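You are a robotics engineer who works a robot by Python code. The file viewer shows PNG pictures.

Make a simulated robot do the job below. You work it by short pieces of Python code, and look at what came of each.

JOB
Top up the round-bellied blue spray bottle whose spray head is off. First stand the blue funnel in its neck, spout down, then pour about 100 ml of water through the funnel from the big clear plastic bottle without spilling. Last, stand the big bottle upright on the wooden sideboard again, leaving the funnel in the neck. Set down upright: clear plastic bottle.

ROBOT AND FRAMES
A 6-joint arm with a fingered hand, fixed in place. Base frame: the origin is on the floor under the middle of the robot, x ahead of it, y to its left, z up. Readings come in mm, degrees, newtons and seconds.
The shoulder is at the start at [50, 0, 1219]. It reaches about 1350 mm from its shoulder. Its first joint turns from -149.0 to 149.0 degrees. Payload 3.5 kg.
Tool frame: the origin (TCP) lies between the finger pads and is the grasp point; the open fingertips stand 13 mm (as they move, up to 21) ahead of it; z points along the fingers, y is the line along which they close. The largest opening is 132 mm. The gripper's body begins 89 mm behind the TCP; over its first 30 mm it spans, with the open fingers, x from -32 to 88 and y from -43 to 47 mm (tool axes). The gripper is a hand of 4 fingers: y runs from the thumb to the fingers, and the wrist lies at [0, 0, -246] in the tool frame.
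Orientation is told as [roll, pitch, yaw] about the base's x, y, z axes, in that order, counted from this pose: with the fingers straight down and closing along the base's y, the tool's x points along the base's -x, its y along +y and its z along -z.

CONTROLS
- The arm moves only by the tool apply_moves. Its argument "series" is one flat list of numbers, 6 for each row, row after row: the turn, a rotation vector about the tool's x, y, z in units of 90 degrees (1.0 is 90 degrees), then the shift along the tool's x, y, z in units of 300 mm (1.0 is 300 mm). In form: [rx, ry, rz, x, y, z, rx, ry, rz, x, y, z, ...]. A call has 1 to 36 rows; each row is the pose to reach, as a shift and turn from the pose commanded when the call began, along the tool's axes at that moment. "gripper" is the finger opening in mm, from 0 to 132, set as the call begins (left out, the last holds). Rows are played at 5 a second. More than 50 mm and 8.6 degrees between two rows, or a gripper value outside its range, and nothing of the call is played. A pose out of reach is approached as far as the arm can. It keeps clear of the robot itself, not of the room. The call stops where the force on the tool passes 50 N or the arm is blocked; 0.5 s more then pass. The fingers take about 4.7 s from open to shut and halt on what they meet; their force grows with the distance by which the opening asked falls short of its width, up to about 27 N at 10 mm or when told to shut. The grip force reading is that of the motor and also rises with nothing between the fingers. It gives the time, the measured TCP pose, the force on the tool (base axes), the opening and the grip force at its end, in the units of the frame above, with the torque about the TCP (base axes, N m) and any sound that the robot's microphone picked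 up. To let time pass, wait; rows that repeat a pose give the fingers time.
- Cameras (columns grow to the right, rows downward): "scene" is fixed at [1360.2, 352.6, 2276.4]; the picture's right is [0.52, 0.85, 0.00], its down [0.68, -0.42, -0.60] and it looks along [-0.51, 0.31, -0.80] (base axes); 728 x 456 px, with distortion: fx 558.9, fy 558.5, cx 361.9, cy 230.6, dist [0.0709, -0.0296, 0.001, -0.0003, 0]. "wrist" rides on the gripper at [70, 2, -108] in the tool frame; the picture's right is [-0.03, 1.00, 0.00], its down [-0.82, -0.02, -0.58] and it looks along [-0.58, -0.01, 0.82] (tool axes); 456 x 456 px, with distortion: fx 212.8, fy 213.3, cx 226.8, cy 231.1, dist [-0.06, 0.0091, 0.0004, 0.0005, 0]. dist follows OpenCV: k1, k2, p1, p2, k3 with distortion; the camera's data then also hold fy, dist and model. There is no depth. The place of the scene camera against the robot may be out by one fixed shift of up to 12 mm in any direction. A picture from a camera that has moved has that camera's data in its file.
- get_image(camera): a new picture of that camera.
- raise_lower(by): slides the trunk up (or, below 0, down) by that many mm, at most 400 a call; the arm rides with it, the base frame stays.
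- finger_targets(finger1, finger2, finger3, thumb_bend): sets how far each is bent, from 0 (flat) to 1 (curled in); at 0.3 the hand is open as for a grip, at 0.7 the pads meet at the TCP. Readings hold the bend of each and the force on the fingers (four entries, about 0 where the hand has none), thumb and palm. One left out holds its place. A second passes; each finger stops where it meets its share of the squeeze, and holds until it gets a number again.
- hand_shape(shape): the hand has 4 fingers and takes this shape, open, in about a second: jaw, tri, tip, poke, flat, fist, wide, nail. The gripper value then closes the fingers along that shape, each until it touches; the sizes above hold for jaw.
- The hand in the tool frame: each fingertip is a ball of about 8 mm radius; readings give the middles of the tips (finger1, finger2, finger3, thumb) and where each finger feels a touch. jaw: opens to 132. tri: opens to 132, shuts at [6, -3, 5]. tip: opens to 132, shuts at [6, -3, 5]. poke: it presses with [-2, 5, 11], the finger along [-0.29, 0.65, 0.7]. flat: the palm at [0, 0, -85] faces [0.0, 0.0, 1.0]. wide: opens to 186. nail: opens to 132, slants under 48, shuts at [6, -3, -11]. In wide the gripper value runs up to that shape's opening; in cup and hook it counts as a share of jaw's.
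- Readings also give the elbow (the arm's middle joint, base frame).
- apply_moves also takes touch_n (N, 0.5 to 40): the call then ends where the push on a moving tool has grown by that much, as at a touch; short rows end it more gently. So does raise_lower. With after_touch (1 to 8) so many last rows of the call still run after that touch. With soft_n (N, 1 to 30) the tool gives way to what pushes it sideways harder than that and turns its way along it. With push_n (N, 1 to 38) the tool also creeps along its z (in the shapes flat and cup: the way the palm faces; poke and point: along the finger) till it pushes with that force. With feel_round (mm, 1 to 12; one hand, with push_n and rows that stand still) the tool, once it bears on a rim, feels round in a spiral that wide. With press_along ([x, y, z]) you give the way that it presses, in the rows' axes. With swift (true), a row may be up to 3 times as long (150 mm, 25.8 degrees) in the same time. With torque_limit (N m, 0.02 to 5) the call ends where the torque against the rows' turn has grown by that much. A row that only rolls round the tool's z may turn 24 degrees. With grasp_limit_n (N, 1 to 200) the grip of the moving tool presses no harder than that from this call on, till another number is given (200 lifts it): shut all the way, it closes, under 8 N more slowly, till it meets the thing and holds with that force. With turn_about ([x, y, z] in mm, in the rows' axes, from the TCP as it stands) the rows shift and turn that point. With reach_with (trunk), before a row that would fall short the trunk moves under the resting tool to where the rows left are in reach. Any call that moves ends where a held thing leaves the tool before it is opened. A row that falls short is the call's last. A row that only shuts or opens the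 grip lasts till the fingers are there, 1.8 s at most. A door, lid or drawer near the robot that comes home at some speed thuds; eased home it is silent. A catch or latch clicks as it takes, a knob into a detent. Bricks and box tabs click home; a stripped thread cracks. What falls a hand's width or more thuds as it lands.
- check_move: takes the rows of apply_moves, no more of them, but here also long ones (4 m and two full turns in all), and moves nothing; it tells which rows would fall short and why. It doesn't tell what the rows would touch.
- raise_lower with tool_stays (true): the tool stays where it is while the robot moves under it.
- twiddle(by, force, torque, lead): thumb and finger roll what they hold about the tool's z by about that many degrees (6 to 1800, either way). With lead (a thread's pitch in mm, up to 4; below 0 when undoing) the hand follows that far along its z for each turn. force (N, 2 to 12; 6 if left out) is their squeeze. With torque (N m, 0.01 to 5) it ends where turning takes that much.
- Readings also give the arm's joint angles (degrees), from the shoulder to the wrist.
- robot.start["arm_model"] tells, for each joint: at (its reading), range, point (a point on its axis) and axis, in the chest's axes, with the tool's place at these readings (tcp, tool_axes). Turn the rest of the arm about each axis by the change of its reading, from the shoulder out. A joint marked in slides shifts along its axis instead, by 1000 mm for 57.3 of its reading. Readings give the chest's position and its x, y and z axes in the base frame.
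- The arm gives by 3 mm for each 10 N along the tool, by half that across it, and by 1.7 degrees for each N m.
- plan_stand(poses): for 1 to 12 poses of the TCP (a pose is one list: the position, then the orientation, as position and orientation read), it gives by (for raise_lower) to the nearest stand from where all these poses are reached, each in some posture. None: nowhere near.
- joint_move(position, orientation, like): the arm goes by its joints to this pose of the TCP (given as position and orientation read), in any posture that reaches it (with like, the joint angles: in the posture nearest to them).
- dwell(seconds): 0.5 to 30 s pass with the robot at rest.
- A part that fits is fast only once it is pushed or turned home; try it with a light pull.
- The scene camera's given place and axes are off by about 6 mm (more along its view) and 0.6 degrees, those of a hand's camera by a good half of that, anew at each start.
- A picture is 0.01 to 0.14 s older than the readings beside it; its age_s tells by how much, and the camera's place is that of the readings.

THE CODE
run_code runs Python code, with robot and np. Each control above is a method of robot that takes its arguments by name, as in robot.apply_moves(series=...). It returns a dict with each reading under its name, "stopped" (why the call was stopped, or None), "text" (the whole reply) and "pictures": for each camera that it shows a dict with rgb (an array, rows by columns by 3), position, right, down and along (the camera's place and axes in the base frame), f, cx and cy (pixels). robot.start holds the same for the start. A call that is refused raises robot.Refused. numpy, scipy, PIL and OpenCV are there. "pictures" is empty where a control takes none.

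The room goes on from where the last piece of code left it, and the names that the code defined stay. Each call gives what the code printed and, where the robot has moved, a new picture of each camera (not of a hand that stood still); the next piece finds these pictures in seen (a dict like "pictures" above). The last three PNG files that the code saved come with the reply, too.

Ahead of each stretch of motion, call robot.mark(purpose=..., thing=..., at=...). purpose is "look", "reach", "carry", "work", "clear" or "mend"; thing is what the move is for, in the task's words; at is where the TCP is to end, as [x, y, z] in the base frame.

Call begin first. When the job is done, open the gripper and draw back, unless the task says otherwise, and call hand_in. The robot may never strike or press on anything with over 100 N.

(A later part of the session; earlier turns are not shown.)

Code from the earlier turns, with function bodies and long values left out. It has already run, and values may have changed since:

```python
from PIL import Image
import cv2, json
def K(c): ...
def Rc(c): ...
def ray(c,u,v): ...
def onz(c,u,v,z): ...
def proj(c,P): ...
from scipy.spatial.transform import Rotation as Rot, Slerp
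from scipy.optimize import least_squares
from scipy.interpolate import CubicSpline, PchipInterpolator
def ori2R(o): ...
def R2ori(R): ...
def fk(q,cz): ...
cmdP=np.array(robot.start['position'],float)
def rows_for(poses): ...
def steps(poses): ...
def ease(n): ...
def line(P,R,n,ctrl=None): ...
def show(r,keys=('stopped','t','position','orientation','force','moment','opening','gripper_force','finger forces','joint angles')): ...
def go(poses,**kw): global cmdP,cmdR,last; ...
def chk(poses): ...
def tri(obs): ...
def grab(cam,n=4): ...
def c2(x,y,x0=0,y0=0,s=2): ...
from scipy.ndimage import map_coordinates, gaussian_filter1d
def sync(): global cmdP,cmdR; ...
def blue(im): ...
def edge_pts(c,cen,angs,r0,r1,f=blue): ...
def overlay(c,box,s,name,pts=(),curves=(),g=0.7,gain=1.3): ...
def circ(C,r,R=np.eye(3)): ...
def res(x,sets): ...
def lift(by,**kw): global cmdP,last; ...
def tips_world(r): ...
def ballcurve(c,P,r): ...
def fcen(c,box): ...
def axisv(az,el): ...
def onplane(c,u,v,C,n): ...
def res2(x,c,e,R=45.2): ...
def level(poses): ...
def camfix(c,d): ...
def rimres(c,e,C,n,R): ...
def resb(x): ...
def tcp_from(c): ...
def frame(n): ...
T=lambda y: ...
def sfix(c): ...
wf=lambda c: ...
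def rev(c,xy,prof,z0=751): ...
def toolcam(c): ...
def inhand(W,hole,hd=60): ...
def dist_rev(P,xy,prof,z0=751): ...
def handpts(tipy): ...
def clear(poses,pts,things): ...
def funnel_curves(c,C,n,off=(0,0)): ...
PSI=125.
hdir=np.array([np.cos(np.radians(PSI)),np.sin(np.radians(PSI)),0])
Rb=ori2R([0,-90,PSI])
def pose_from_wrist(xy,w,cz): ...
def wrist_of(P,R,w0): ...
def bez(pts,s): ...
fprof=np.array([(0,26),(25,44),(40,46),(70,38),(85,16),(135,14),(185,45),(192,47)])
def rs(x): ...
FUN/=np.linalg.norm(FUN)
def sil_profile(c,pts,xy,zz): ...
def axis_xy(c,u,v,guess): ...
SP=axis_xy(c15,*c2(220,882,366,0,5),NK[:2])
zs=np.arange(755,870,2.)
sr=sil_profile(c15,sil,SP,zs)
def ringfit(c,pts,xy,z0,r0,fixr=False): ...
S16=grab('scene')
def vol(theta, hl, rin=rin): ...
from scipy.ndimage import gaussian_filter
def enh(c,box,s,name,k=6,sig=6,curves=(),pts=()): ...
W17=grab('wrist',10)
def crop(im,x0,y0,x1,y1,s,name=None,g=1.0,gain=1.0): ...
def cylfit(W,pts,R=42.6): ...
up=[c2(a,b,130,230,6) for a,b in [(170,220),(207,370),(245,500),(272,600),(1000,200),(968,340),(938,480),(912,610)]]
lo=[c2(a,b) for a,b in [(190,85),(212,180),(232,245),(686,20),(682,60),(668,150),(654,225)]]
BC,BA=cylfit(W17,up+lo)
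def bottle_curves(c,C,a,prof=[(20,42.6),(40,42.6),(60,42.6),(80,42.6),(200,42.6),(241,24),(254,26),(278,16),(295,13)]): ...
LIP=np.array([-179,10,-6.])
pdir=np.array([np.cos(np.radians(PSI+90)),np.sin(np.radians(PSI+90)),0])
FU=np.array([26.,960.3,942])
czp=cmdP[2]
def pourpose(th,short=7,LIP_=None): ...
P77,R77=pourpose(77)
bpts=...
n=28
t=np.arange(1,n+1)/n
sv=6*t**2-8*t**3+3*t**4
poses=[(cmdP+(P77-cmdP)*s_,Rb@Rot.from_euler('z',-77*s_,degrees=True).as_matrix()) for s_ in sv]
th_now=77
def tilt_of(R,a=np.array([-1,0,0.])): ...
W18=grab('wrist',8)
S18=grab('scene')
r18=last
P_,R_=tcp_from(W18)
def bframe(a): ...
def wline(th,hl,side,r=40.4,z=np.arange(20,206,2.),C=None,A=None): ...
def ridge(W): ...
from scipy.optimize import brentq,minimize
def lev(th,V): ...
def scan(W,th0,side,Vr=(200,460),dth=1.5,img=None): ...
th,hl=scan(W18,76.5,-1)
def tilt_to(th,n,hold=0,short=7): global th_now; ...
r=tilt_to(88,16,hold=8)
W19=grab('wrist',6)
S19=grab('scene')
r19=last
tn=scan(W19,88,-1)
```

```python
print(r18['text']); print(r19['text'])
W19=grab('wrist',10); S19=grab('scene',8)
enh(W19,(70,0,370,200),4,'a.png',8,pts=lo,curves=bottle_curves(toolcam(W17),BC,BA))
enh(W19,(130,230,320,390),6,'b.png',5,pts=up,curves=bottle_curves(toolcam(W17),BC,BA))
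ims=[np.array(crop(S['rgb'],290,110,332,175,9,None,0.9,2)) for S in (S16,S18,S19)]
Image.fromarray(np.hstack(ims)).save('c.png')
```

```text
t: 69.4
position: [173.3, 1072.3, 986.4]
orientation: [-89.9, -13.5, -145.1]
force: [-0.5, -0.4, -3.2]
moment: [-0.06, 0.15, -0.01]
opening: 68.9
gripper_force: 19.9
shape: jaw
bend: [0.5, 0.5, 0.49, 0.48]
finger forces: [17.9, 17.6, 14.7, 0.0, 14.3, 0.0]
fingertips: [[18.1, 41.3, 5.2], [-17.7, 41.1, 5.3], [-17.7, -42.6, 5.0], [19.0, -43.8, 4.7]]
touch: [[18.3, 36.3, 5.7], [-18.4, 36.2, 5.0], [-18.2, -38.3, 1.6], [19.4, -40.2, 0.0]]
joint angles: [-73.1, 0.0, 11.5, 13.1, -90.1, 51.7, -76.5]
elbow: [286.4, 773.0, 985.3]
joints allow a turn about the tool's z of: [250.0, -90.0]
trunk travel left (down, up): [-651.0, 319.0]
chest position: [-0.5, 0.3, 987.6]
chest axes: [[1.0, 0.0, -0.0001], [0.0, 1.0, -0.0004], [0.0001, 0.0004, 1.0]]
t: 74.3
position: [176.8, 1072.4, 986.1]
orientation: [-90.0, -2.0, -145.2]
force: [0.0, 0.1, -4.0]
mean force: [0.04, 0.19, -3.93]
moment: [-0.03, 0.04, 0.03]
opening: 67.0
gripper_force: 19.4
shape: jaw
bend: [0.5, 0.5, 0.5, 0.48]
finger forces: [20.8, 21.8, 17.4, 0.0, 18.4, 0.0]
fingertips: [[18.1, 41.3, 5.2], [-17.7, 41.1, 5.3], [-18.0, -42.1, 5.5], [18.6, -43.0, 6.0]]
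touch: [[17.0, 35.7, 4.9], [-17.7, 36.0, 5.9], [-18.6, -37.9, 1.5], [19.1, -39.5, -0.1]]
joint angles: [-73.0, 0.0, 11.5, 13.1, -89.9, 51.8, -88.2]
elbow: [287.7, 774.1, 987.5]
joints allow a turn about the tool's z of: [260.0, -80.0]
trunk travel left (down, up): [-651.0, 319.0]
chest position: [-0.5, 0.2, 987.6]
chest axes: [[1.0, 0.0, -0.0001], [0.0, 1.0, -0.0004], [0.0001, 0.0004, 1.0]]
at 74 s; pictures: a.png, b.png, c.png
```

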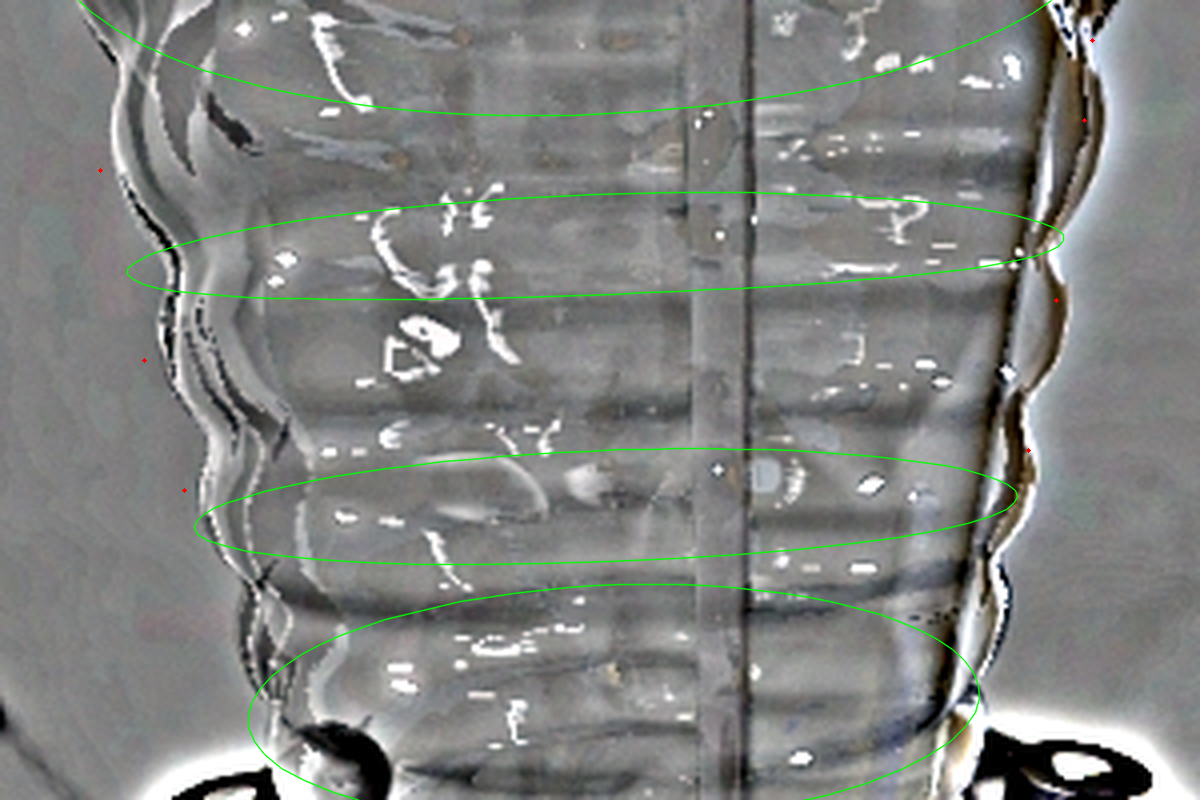

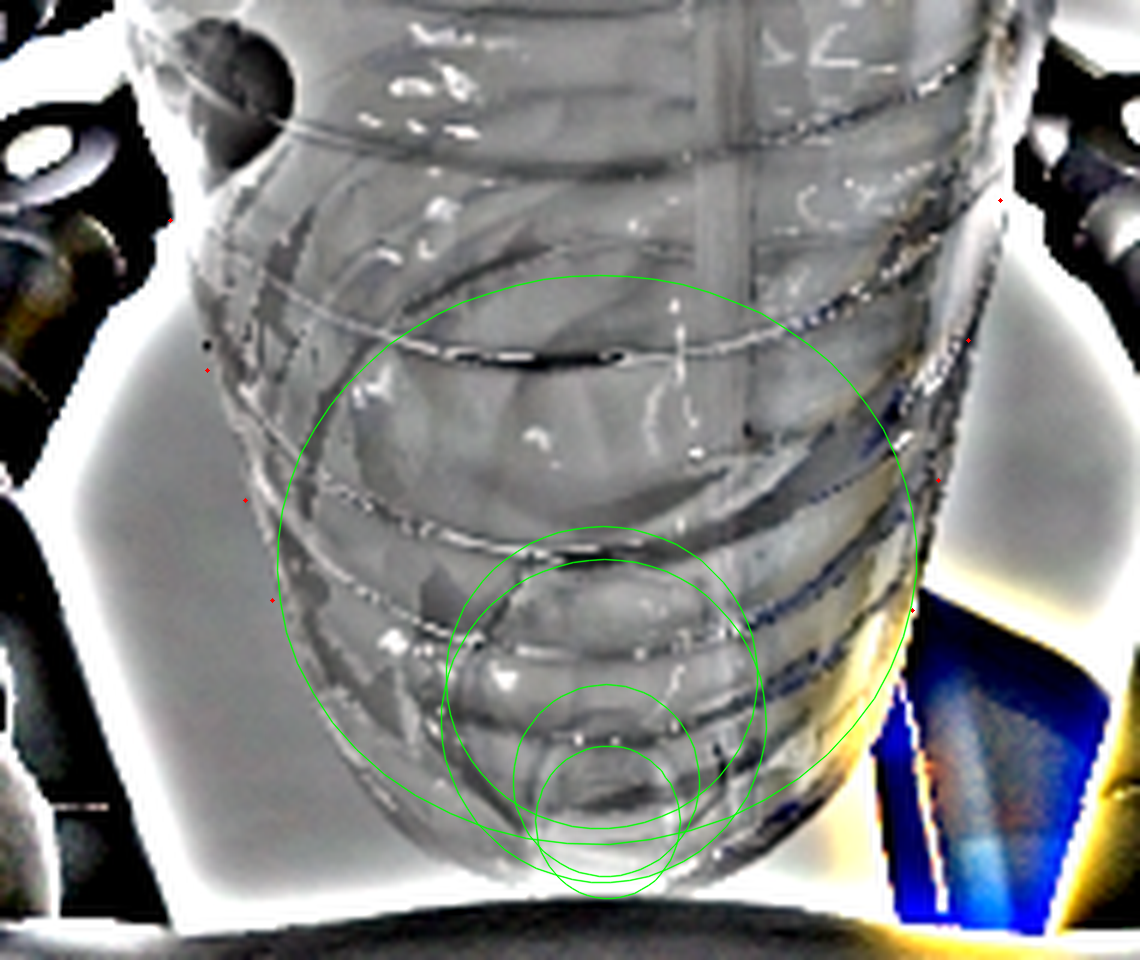

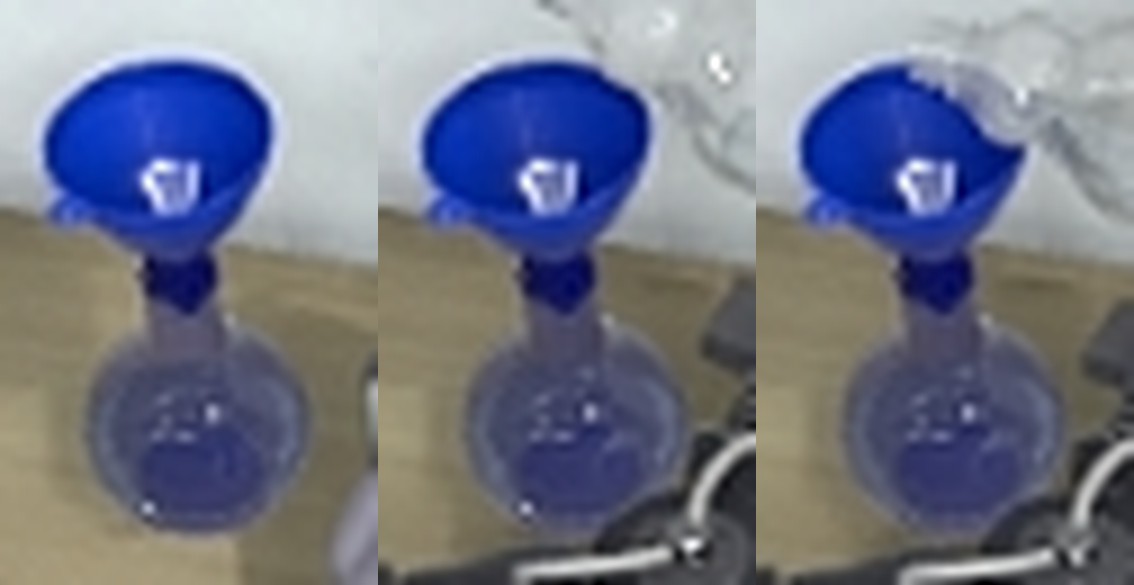

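```python
up2=[c2(a,b,130,230,6) for a,b in [(186,245),(222,390),(256,505),(281,600),(1008,215),(976,350),(944,485),(917,605)]]
lo2=[c2(a,b,70,0,4) for a,b in [(110,140),(158,335),(197,500),(240,630),(1105,130),(1070,315),(1036,460),(1010,610)]]
BC,BA=cylfit(W19,up2+lo2)
def edges(W,near0,far0,win=4):
    g=np.log(W['rgb'].astype(np.float32).mean(2)+5); N=[];F=[]
    for y in range(12,290,16):
        row=np.median(g[y-10:y+11],axis=0); xs=np.arange(456)
        fine=np.arange(200,320,.05); rf=CubicSpline(xs,gaussian_filter1d(row,.6)); rb=CubicSpline(xs,gaussian_filter1d(row,2.5))
        m=np.abs(fine-np.interp(y,[0,300],near0))<win; N.append((fine[m][np.argmin((rf(fine)-rb(fine))[m])],y))
        m=np.abs(fine-np.interp(y,[0,300],far0))<win; F.append((fine[m][np.argmax(np.abs(rf(fine,1))[m])],y))
    return np.array(N),np.array(F)
def gauge(N,F,th0,fixr=None):
    def rs(x):
        out=[]; r=fixr or x[2]
        for side,E in ((-1,N),(1,F)):
            q=wline(x[0],x[1],side,r=r,z=np.arange(0,230,2.)); q=q[(q[:,1]>-30)]; out.append(np.interp(E[:,1],q[:,1],q[:,0])-E[:,0])
        return np.concatenate(out)
    s=least_squares(rs,[th0,lev(th0,340),39],loss='cauchy',f_scale=.4)
    print('tilt %.2f level %.2f r %.1f V %.0f mad %.2f'%(*s.x,vol(*s.x[:2]),np.median(np.abs(s.fun)))); return s.x
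N,F=edges(W19,(257,254.5),(240.5,246.5)); print(N[:,0],F[:,0])
g19=gauge(N,F,88); gauge(N,F,88,40.4); gauge(N,F,88,38)
tc=toolcam(W19)
for q in [(1048,70),(1030,230),(995,420),(955,660)]:
    d=ray(tc,*c2(*q,70,0,4)); n=np.cross(d,BA); n/=np.linalg.norm(n); print('water bottom r',abs(n@(BC-tc['position'])))
P_,R_=tcp_from(W19); print('lip',P_+R_@(BC+179*BA+[0,10.8,0]),FU)
```

```text
axis at [ 0.   0.2 -3.6] lean deg [-0.1 -0.8] mouth [-179.    -0.    -6.2] res [-0.6 -0.  -0.   0.4  0.  -0.  -0.1  0.1  0.1  0.1  0.3 -0.5  0.1  0.1
 -0.3  0. ]
[256.9 256.9 257.2 256.9 256.8 256.6 256.3 256.1 255.9 256.1 255.8 255.9
 255.2 255.  254.2 253.8 255.1 255.1] [238.7 241.6 241.7 240.6 242.6 242.6 242.5 246.4 244.8 243.5 244.6 248.3
 244.6 243.4 248.6 248.8 245.5 243.7]
Traceback (most recent call last):
  File "code42", line 19, in gauge
    s=least_squares(rs,[th0,lev(th0,340),39],loss='cauchy',f_scale=.4)
  File "code42", line 17, in rs
    q=wline(x[0],x[1],side,r=r,z=np.arange(0,230,2.)); q=q[(q[:,1]>-30)]; out.append(np.interp(E[:,1],q[:,1],q[:,0])-E[:,0])
  File "code39", line 8, in wline
    return proj(toolcam(W18),C+Q@bframe(A).T)
  File "code2", line 11, in proj
    return cv2.projectPoints(Q,np.zeros(3),np.zeros(3),K(c),np.array(c['dist']))[0][:,0]
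           ~~~~~~~~~~~~~~~~~~~~~~~~~~~~~~~~~~~~~~~~~~~~~~~~~~~~~~~~~~~~~~~~~~~~~~~~^^^^^
TypeError: 'NoneType' object is not subscriptable
at 74 s; pictures: none, as the robot has not moved
```

```python
def gauge(N,th0,r=39.5,side=-1):
    def rs(x):
        q=wline(x[0],x[1],side,r=r,z=np.arange(0,230,2.)); q=q[(q[:,1]>-30)]; return np.interp(N[:,1],q[:,1],q[:,0])-N[:,0]
    s=least_squares(rs,[th0,lev(th0,320)],bounds=([th0-4,-28],[th0+4,5]))
    s=least_squares(rs,s.x,loss='cauchy',f_scale=.3,bounds=([th0-4,-28],[th0+4,5]))
    print('r %.1f tilt %.2f level %.2f V %.0f mad %.2f'%(r,*s.x,vol(*s.x[:2]),np.median(np.abs(s.fun)))); return s.x
for r_ in (37,38.5,40.4): gauge(N,88,r_)
Fm=np.array([c2(a,b,70,0,4) for a,b in [(682,20),(688,200),(692,400),(696,650)]]+[c2(695,20,130,230,6),c2(699,300,130,230,6)]); gauge(Fm,88,39.5,1)
tc=toolcam(W19)
for q in [(1048,70),(1030,230),(995,420),(955,660)]:
    d=ray(tc,*c2(*q,70,0,4)); n=np.cross(d,BA); n/=np.linalg.norm(n); print('water bottom r',abs(n@(BC-tc['position'])))
P_,R_=tcp_from(W19); print('lip',P_+R_@(BC+179*BA+[0,10.8,0]),FU)
```

```text
r 37.0 tilt 87.88 level -18.53 V 359 mad 0.15
r 38.5 tilt 87.89 level -18.32 V 363 mad 0.15
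r 40.4 tilt 87.89 level -18.05 V 367 mad 0.15
r 39.5 tilt 87.79 level -19.81 V 340 mad 0.11
water bottom r 37.66200709303322
water bottom r 38.29889728515964
water bottom r 38.030974840308545
water bottom r 38.21174405179947
lip [ 31.9 965.  980.5] [ 26.  960.3 942. ]
at 74 s; pictures: none, as the robot has not moved
```

```python
r=tilt_to(90.8,8,hold=8)
def look(th):
    global W,S
    S=grab('scene',1); W=grab('wrist',1)
    tn=scan(W,th,-1,Vr=(200,420),dth=.9)
    q=wline(*tn,-1); N,F=edges(W,np.interp([0,300],q[:,1],q[:,0]),(240,246),win=2.5); g=gauge(N,th,38.5)
    enh(W,(70,0,370,390),3,'a.png',6,sig=12,pts=list(N)+up2+lo2)
    overlay(S,(280,100,350,175),14,'c.png',g=1.0,gain=1.9)
    return g
g=look(90.8); W20,S20=W,S
```

```text
{'stopped': None, 't': 77.7, 'position': [176.9, 1073.5, 986.1], 'orientation': [-89.9, 0.6, -145.2], 'force': [1.2, -0.5, -3.4], 'moment': [0.04, 0.04, -0.06], 'opening': 67.0, 'gripper_force': 19.6, 'finger forces': [21.1, 21.9, 18.0, 0.0, 18.4, 0.0], 'joint angles': [-73.0, 0.0, 11.5, 13.1, -89.9, 51.8, -90.8]}
tilt 90.6 mean [-0.11, -0.02, -4.24] []
side -1 score 0.0313 tilt 90.65 level -9.12 V 382
r 38.5 tilt 90.44 level -10.37 V 370 mad 0.24
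at 78 s; pictures: scene, wrist, a.png, c.png
```

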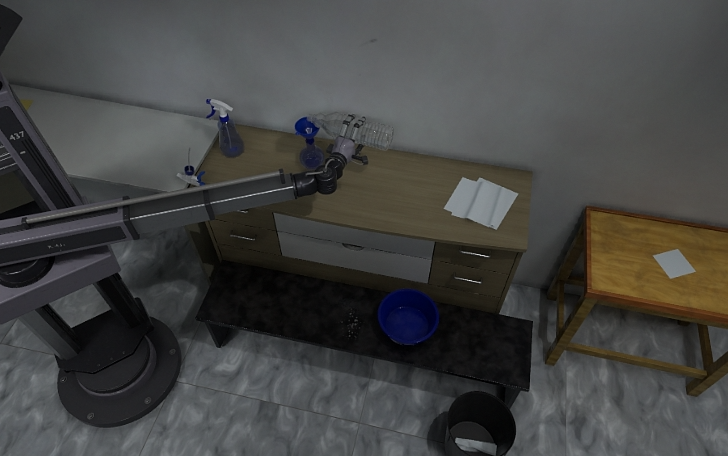

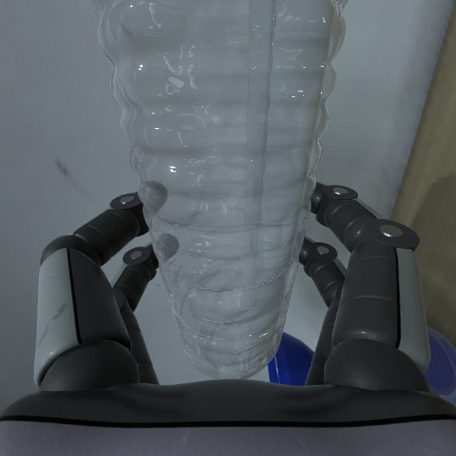

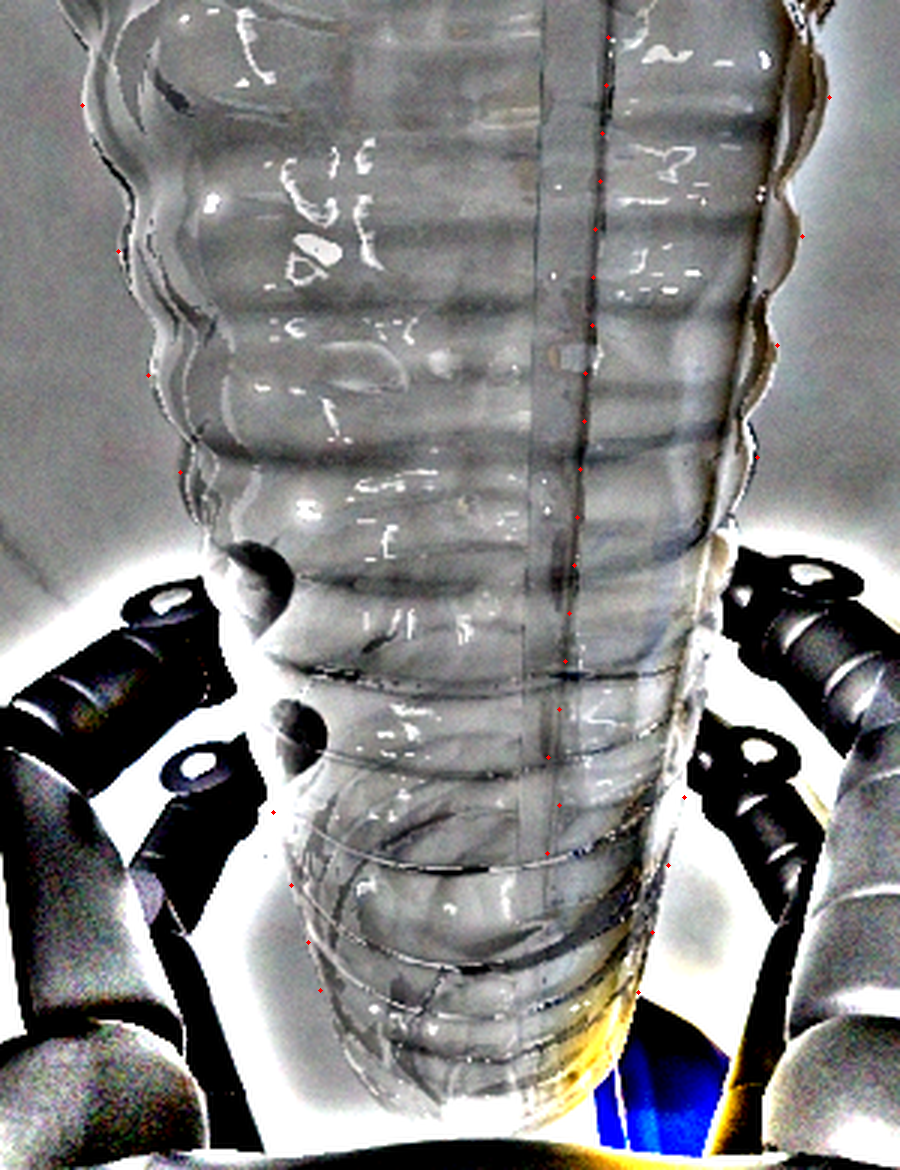

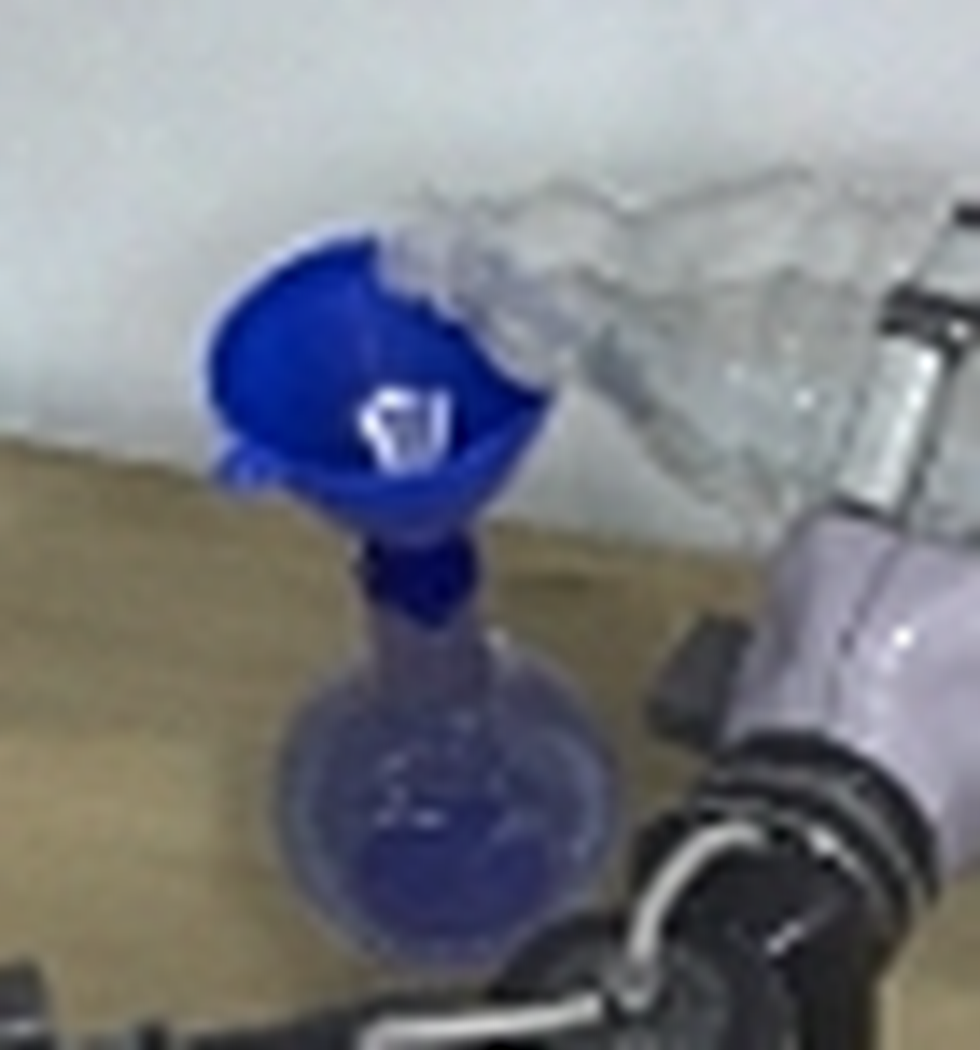

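```python
r=tilt_to(92.2,6,hold=10)
g=look(92.0); W21,S21=W,S
```

```text
{'stopped': None, 't': 84.1, 'position': [176.5, 1073.3, 986.1], 'orientation': [-89.9, 2.0, -145.1], 'force': [0.7, -0.5, -3.0], 'moment': [0.03, -0.01, -0.01], 'opening': 66.5, 'gripper_force': 16.7, 'finger forces': [19.6, 16.6, 14.9, 0.0, 17.0, 0.1], 'joint angles': [-73.0, 0.0, 11.5, 13.1, -90.0, 51.8, -92.1]}
tilt 92.0 mean [-0.13, 0.09, -3.92] []
side -1 score 0.0378 tilt 91.10 level -10.29 V 335
r 38.5 tilt 90.38 level -13.40 V 316 mad 0.54
at 84 s; pictures: scene, wrist, a.png, c.png
```

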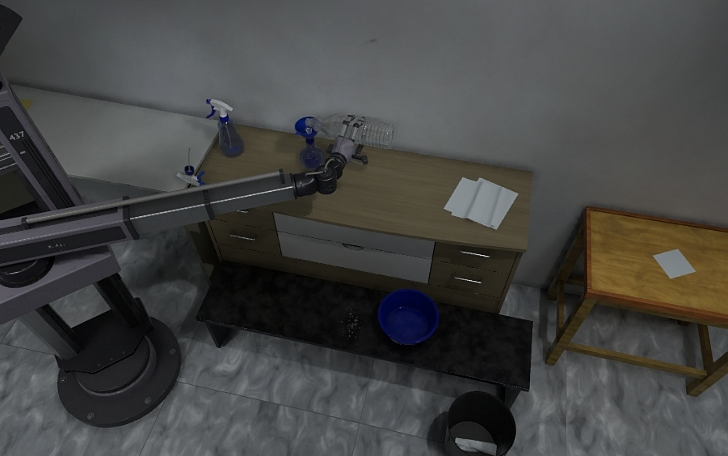

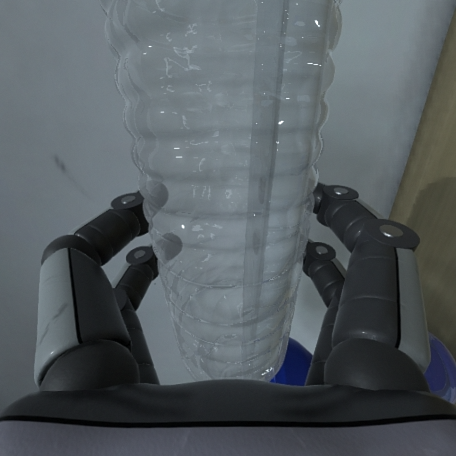

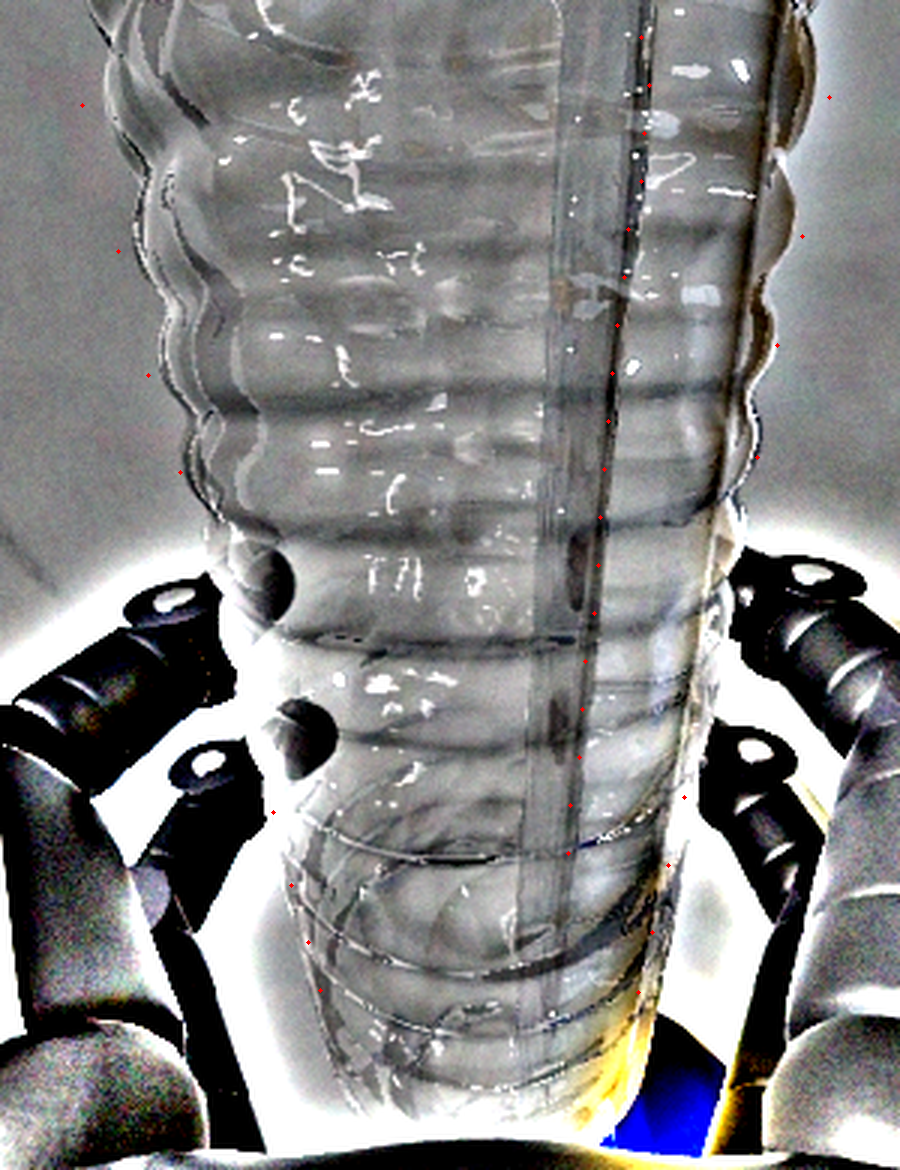

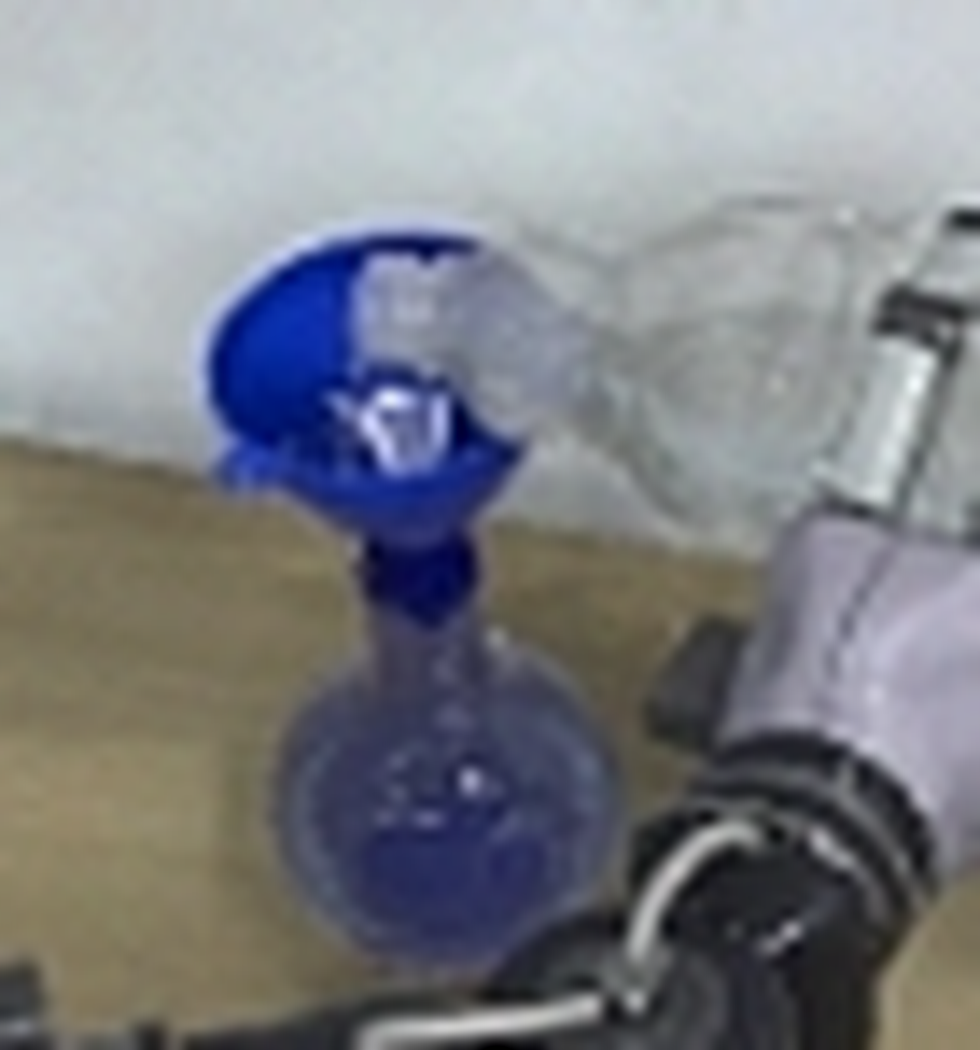

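```python
W22=grab('wrist',6); S22=grab('scene',6)
print(r['text'])
enh(W22,(70,0,370,200),4,'a.png',6,sig=10,pts=lo2)
enh(W22,(130,230,320,390),6,'b.png',4,pts=up2)
ims=[np.array(crop(S_['rgb'],290,105,345,175,10,None,0.9,2)) for S_ in (S21,S22)]
Image.fromarray(np.hstack(ims)).save('c.png')
```

```text
t: 84.1
position: [176.5, 1073.3, 986.1]
orientation: [-89.9, 2.0, -145.1]
force: [0.7, -0.5, -3.0]
mean force: [-0.13, 0.09, -3.92]
moment: [0.03, -0.01, -0.01]
opening: 66.5
gripper_force: 16.7
shape: jaw
bend: [0.5, 0.51, 0.51, 0.49]
finger forces: [19.6, 16.6, 14.9, 0.0, 17.0, 0.1]
fingertips: [[18.1, 41.3, 5.2], [-18.2, 39.6, 5.1], [-18.3, -39.1, 4.7], [19.4, -41.2, 5.1]]
touch: [[18.0, 37.5, 4.6], [-18.3, 36.8, 0.9], [-18.1, -35.0, 3.0], [19.3, -38.6, -0.7]]
joint angles: [-73.0, 0.0, 11.5, 13.1, -90.0, 51.8, -92.1]
elbow: [287.3, 772.7, 986.8]
joints allow a turn about the tool's z of: [260.0, -80.0]
trunk travel left (down, up): [-651.0, 319.0]
chest position: [-0.5, 0.2, 987.6]
chest axes: [[1.0, 0.0, -0.0001], [0.0, 1.0, -0.0004], [0.0001, 0.0004, 1.0]]
at 88 s; pictures: a.png, b.png, c.png
```

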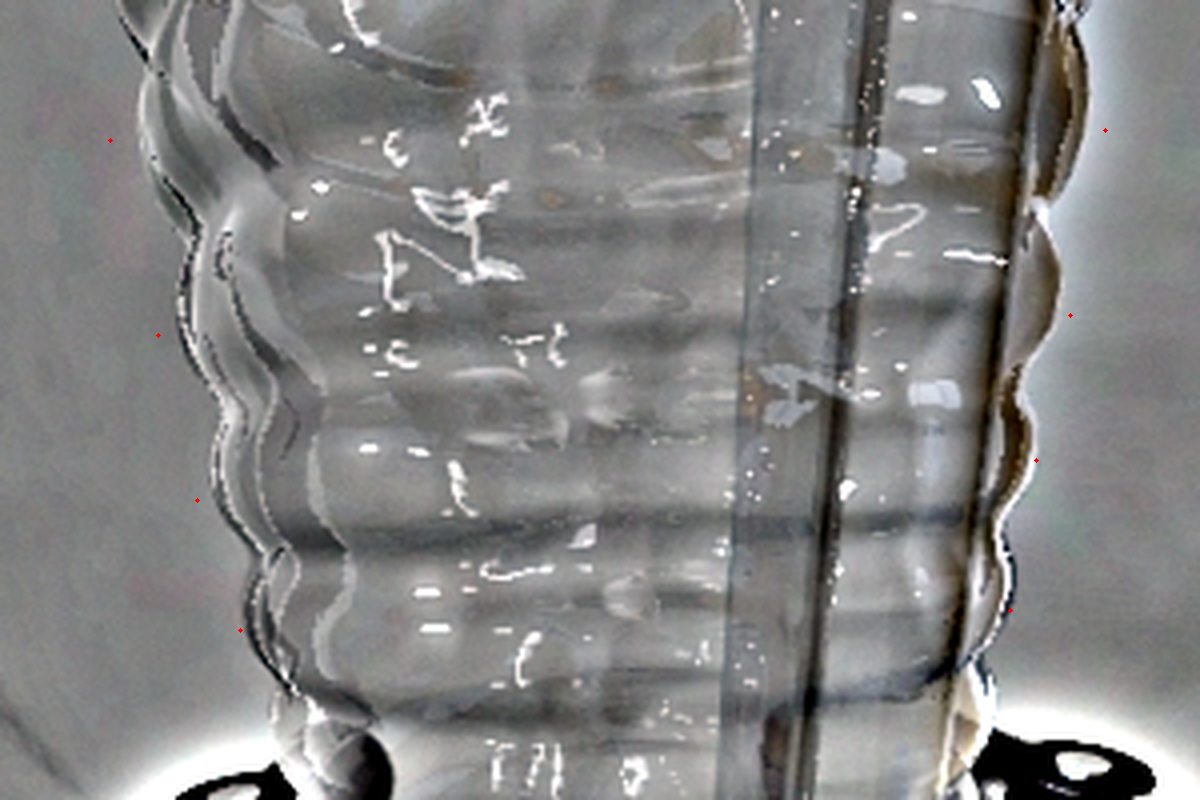

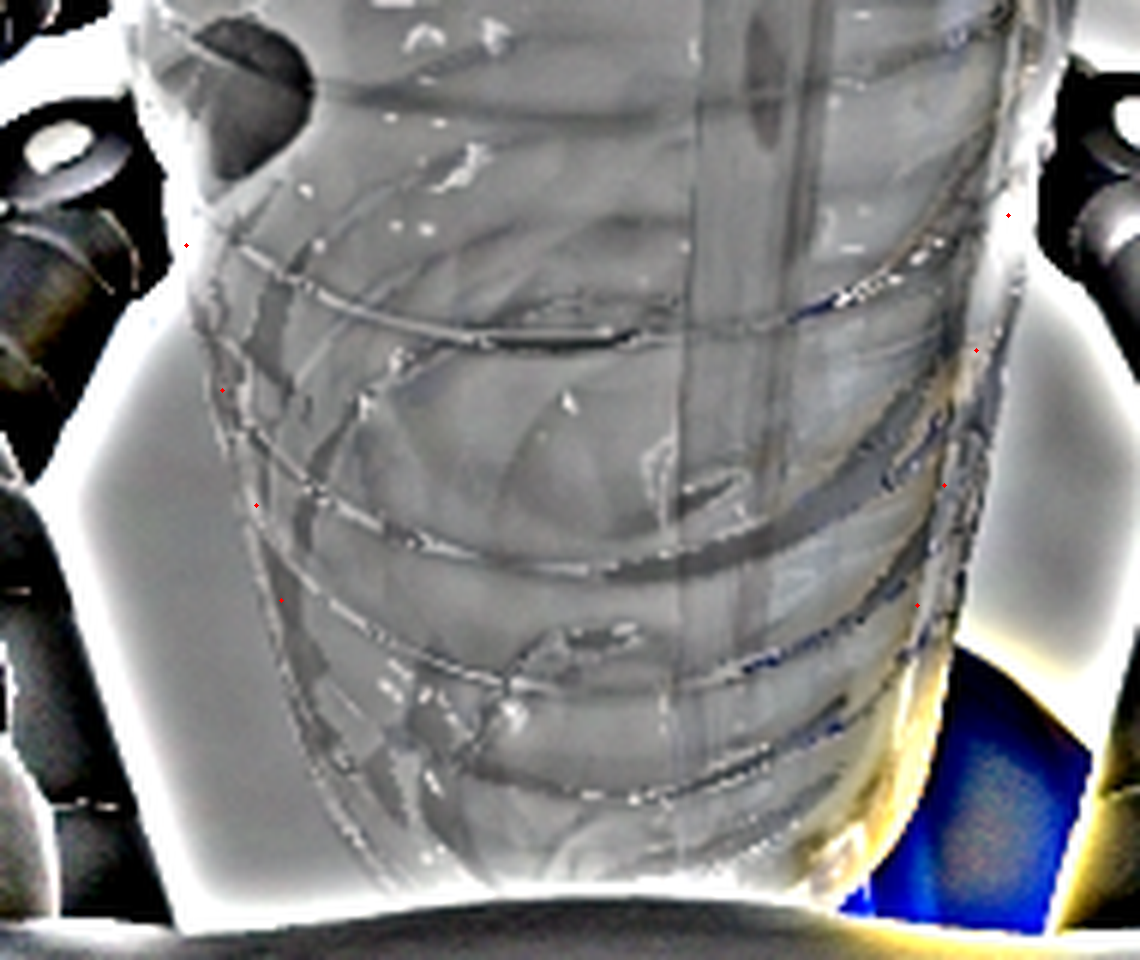

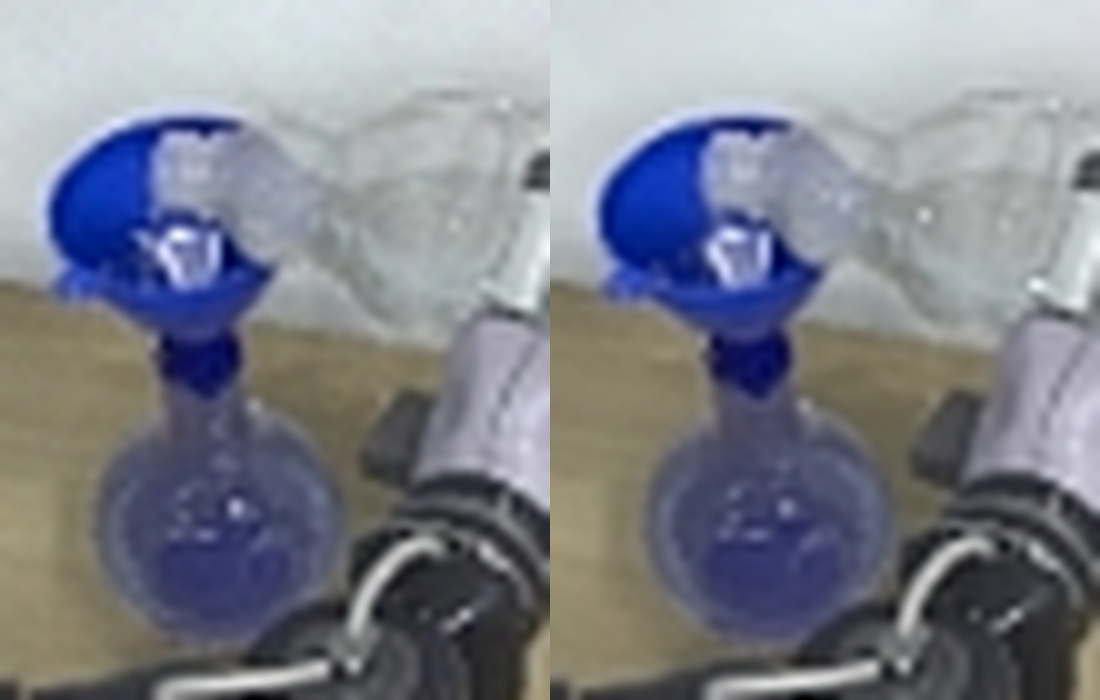

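```python
up3=[c2(a,b,130,230,6) for a,b in [(187,295),(213,420),(243,540),(270,660),(1025,280),(1000,410),(978,520),(955,630)]]
lo3=[c2(a,b,70,0,4) for a,b in [(136,125),(175,305),(208,470),(243,610),(1088,90),(1060,285),(1037,450),(1016,590)]]
BC_old,BA_old=BC.copy(),BA.copy()
BC,BA=cylfit(W22,up3+lo3)
P_,R_=tcp_from(W22); lipw=P_+R_@(BC+179*BA+[0,10.8,0]); print('lip',lipw,'rel funnel along/pour',(lipw-FU)@pdir,(lipw-FU)@hdir,'true tilt',tilt_of(R_,BA),tilt_of(R_))
N22=np.array([c2(a,b,70,0,4) for a,b in [(888,30),(868,230),(850,420),(835,560),(820,690)]]+[c2(828,40,130,230,6),c2(810,220,130,230,6)])
N22b=np.array([c2(a,b,70,0,4) for a,b in [(868,30),(852,230),(836,420),(822,560),(808,690)]]+[c2(808,40,130,230,6),c2(793,220,130,230,6)])
F22=np.array([c2(a,b,70,0,4) for a,b in [(755,60),(744,290),(733,460),(722,680)]]+[c2(700,90,130,230,6),c2(683,400,130,230,6)])
gauge(N22,93,38.5); gauge(N22b,93,38.5); gauge(F22,93,39.5,1)
bw=[(z,r_) for z,r_ in [(5,41),(205,42),(254,26),(295,13)]]
overlay(S22,(280,95,400,175),10,'c.png',[],bottle_curves(sfix(S22),P_+R_@BC,R_@BA,bw)+funnel_curves(sfix(S22),FU,FUN),g=1.2,gain=1.8)
bpts=np.vstack([circ(BC+BA*(z-116),r_,frame(BA)) for z,r_ in [(0,42),(100,43),(205,43),(215,38),(225,31),(241,24),(254,26),(265,22),(278,16),(295,13)]])
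rimw=circ(FU,45,frame(FUN)); print('gap to rim',np.linalg.norm((P_+bpts@R_.T)[:,None]-rimw,axis=2).min())
ims=[np.array(crop(W_['rgb'],416,310,456,410,8,None,1,2.2)) for W_ in (W19,W20,W21,W22)]
Image.fromarray(np.hstack(ims)).save('a.png')
```

```text
axis at [ 0.   1.  -6.5] lean deg [ 0.3 -6. ] mouth [-178.     1.7  -25.1] res [-0.5 -0.1 -0.   0.4  0.   0.  -0.  -0.1  0.1  0.   0.2 -0.2 -0.2 -0.1
  0.1  0.2]
lip [ 44.8 950.9 966.1] rel funnel along/pour -10.035150347621283 -18.487826575669818 true tilt 92.23223636764527 91.98021812758549
r 38.5 tilt 92.24 level -7.77 V 320 mad 0.12
r 38.5 tilt 92.14 level -6.98 V 341 mad 0.24
r 39.5 tilt 91.81 level -9.05 V 319 mad 0.16
gap to rim 11.03018866491769
at 88 s; pictures: c.png, a.png
```

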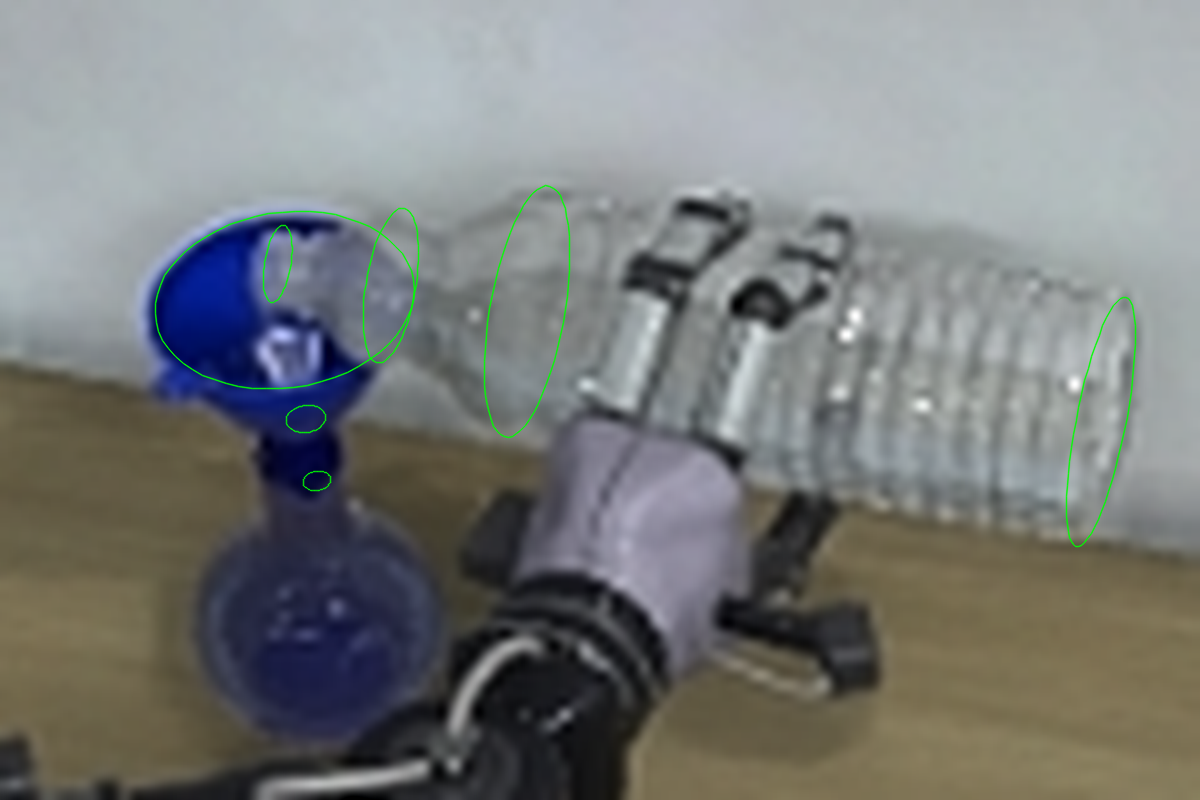

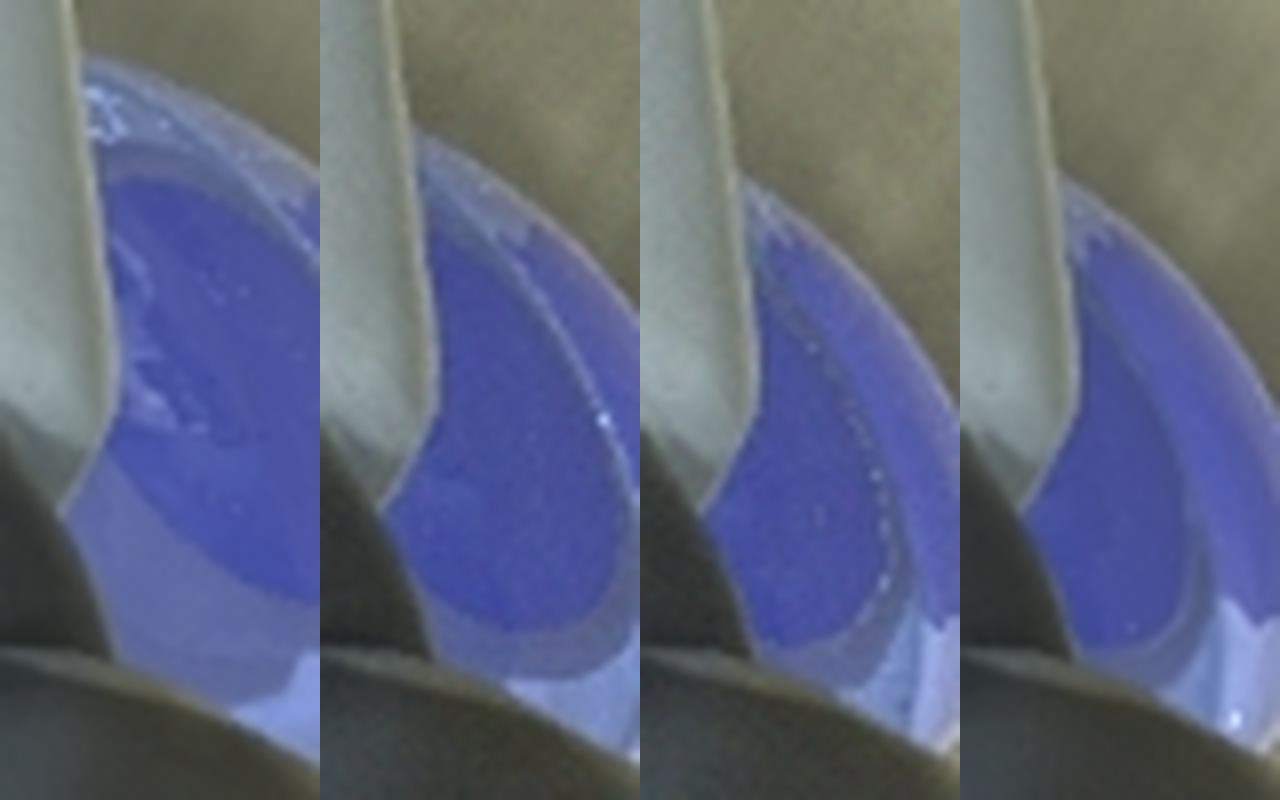

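```python
rw=lambda z:np.interp(z,zs,sr)-2.0
def Vspray(z): 
    q=np.arange(776.1,z,.05); return (np.pi*rw(q)**2).sum()*.05/1000
def sprayfit(W,silp,wp):
    c=wf(W); o=c['position']; zq=np.arange(755,830,.5); rq=np.interp(zq,zs,sr)
    def silres(du):
        out=[]
        for u,v in silp:
            d=ray(c,u+du*.8,v-du*.6); lam=(zq-o[2])/d[2]; out.append((np.linalg.norm(o[:2]+lam[:,None]*d[:2]-SP,axis=1)-rq).min())
        return out
    s=least_squares(lambda x:silres(x[0]),[0.],diff_step=1e-3); du=s.x[0]; zl=[]
    for u,v in wp:
        d=ray(c,u+du*.8,v-du*.6); lam=(zq-o[2])/d[2]; e=np.linalg.norm(o[:2]+lam[:,None]*d[:2]-SP,axis=1)-(rq-2); i=np.where(e<0)[0]
        zl.append(np.interp(0,e[i[-1]:i[-1]+2],zq[i[-1]:i[-1]+2]) if len(i) else np.nan)
    print('du %.2f'%du,np.array(s.fun),'levels',np.array(zl),'ml',Vspray(np.nanmedian(zl))); return du
cc=lambda pts,k:[c2(a-320*k,b,416,310,8) for a,b in pts]
sprayfit(W19,cc([(100,55),(200,100),(300,168)],0),cc([(240,168),(280,215),(315,265)],0))
sprayfit(W20,cc([(430,135),(520,190),(580,250),(630,312)],1),cc([(500,255),(545,310),(580,370),(605,420),(630,500)],1))
sprayfit(W21,cc([(750,178),(830,240),(900,320),(950,400)],2),cc([(815,330),(865,410),(895,490),(908,570)],2))
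sprayfit(W22,cc([(1070,178),(1150,240),(1220,320),(1270,400)],3),cc([(1120,320),(1165,400),(1195,490),(1210,570)],3))
ims=[]
for W_ in (W20,W21,W22):
    a=W_['rgb'][320:410,420:456].astype(float); a=gaussian_filter(a,(.5,.5,0)); a=np.clip((a-[20,22,45])*[7,6,4.5],0,255)
    ims.append(np.array(crop(a,0,0,36,90,11)))
Image.fromarray(np.hstack(ims)).save('a.png')
```

```text
du -2.36 [ 0.3  0.1 -0.3] levels [772.3 773.1 773.9] ml 0.0
du -3.17 [ 0.1  0.7 -0.2 -0.6] levels [776.1 775.2 775.4 775.3 776. ] ml 0.0
du -4.75 [-0.3 -0.   0.1  0.3] levels [776.2 774.9 775.  776. ] ml 0.0
du -4.77 [-0.3 -0.   0.1  0.3] levels [777.6 777.4 778.1 778.8] ml 11.350805389730521
at 88 s; pictures: a.png
```

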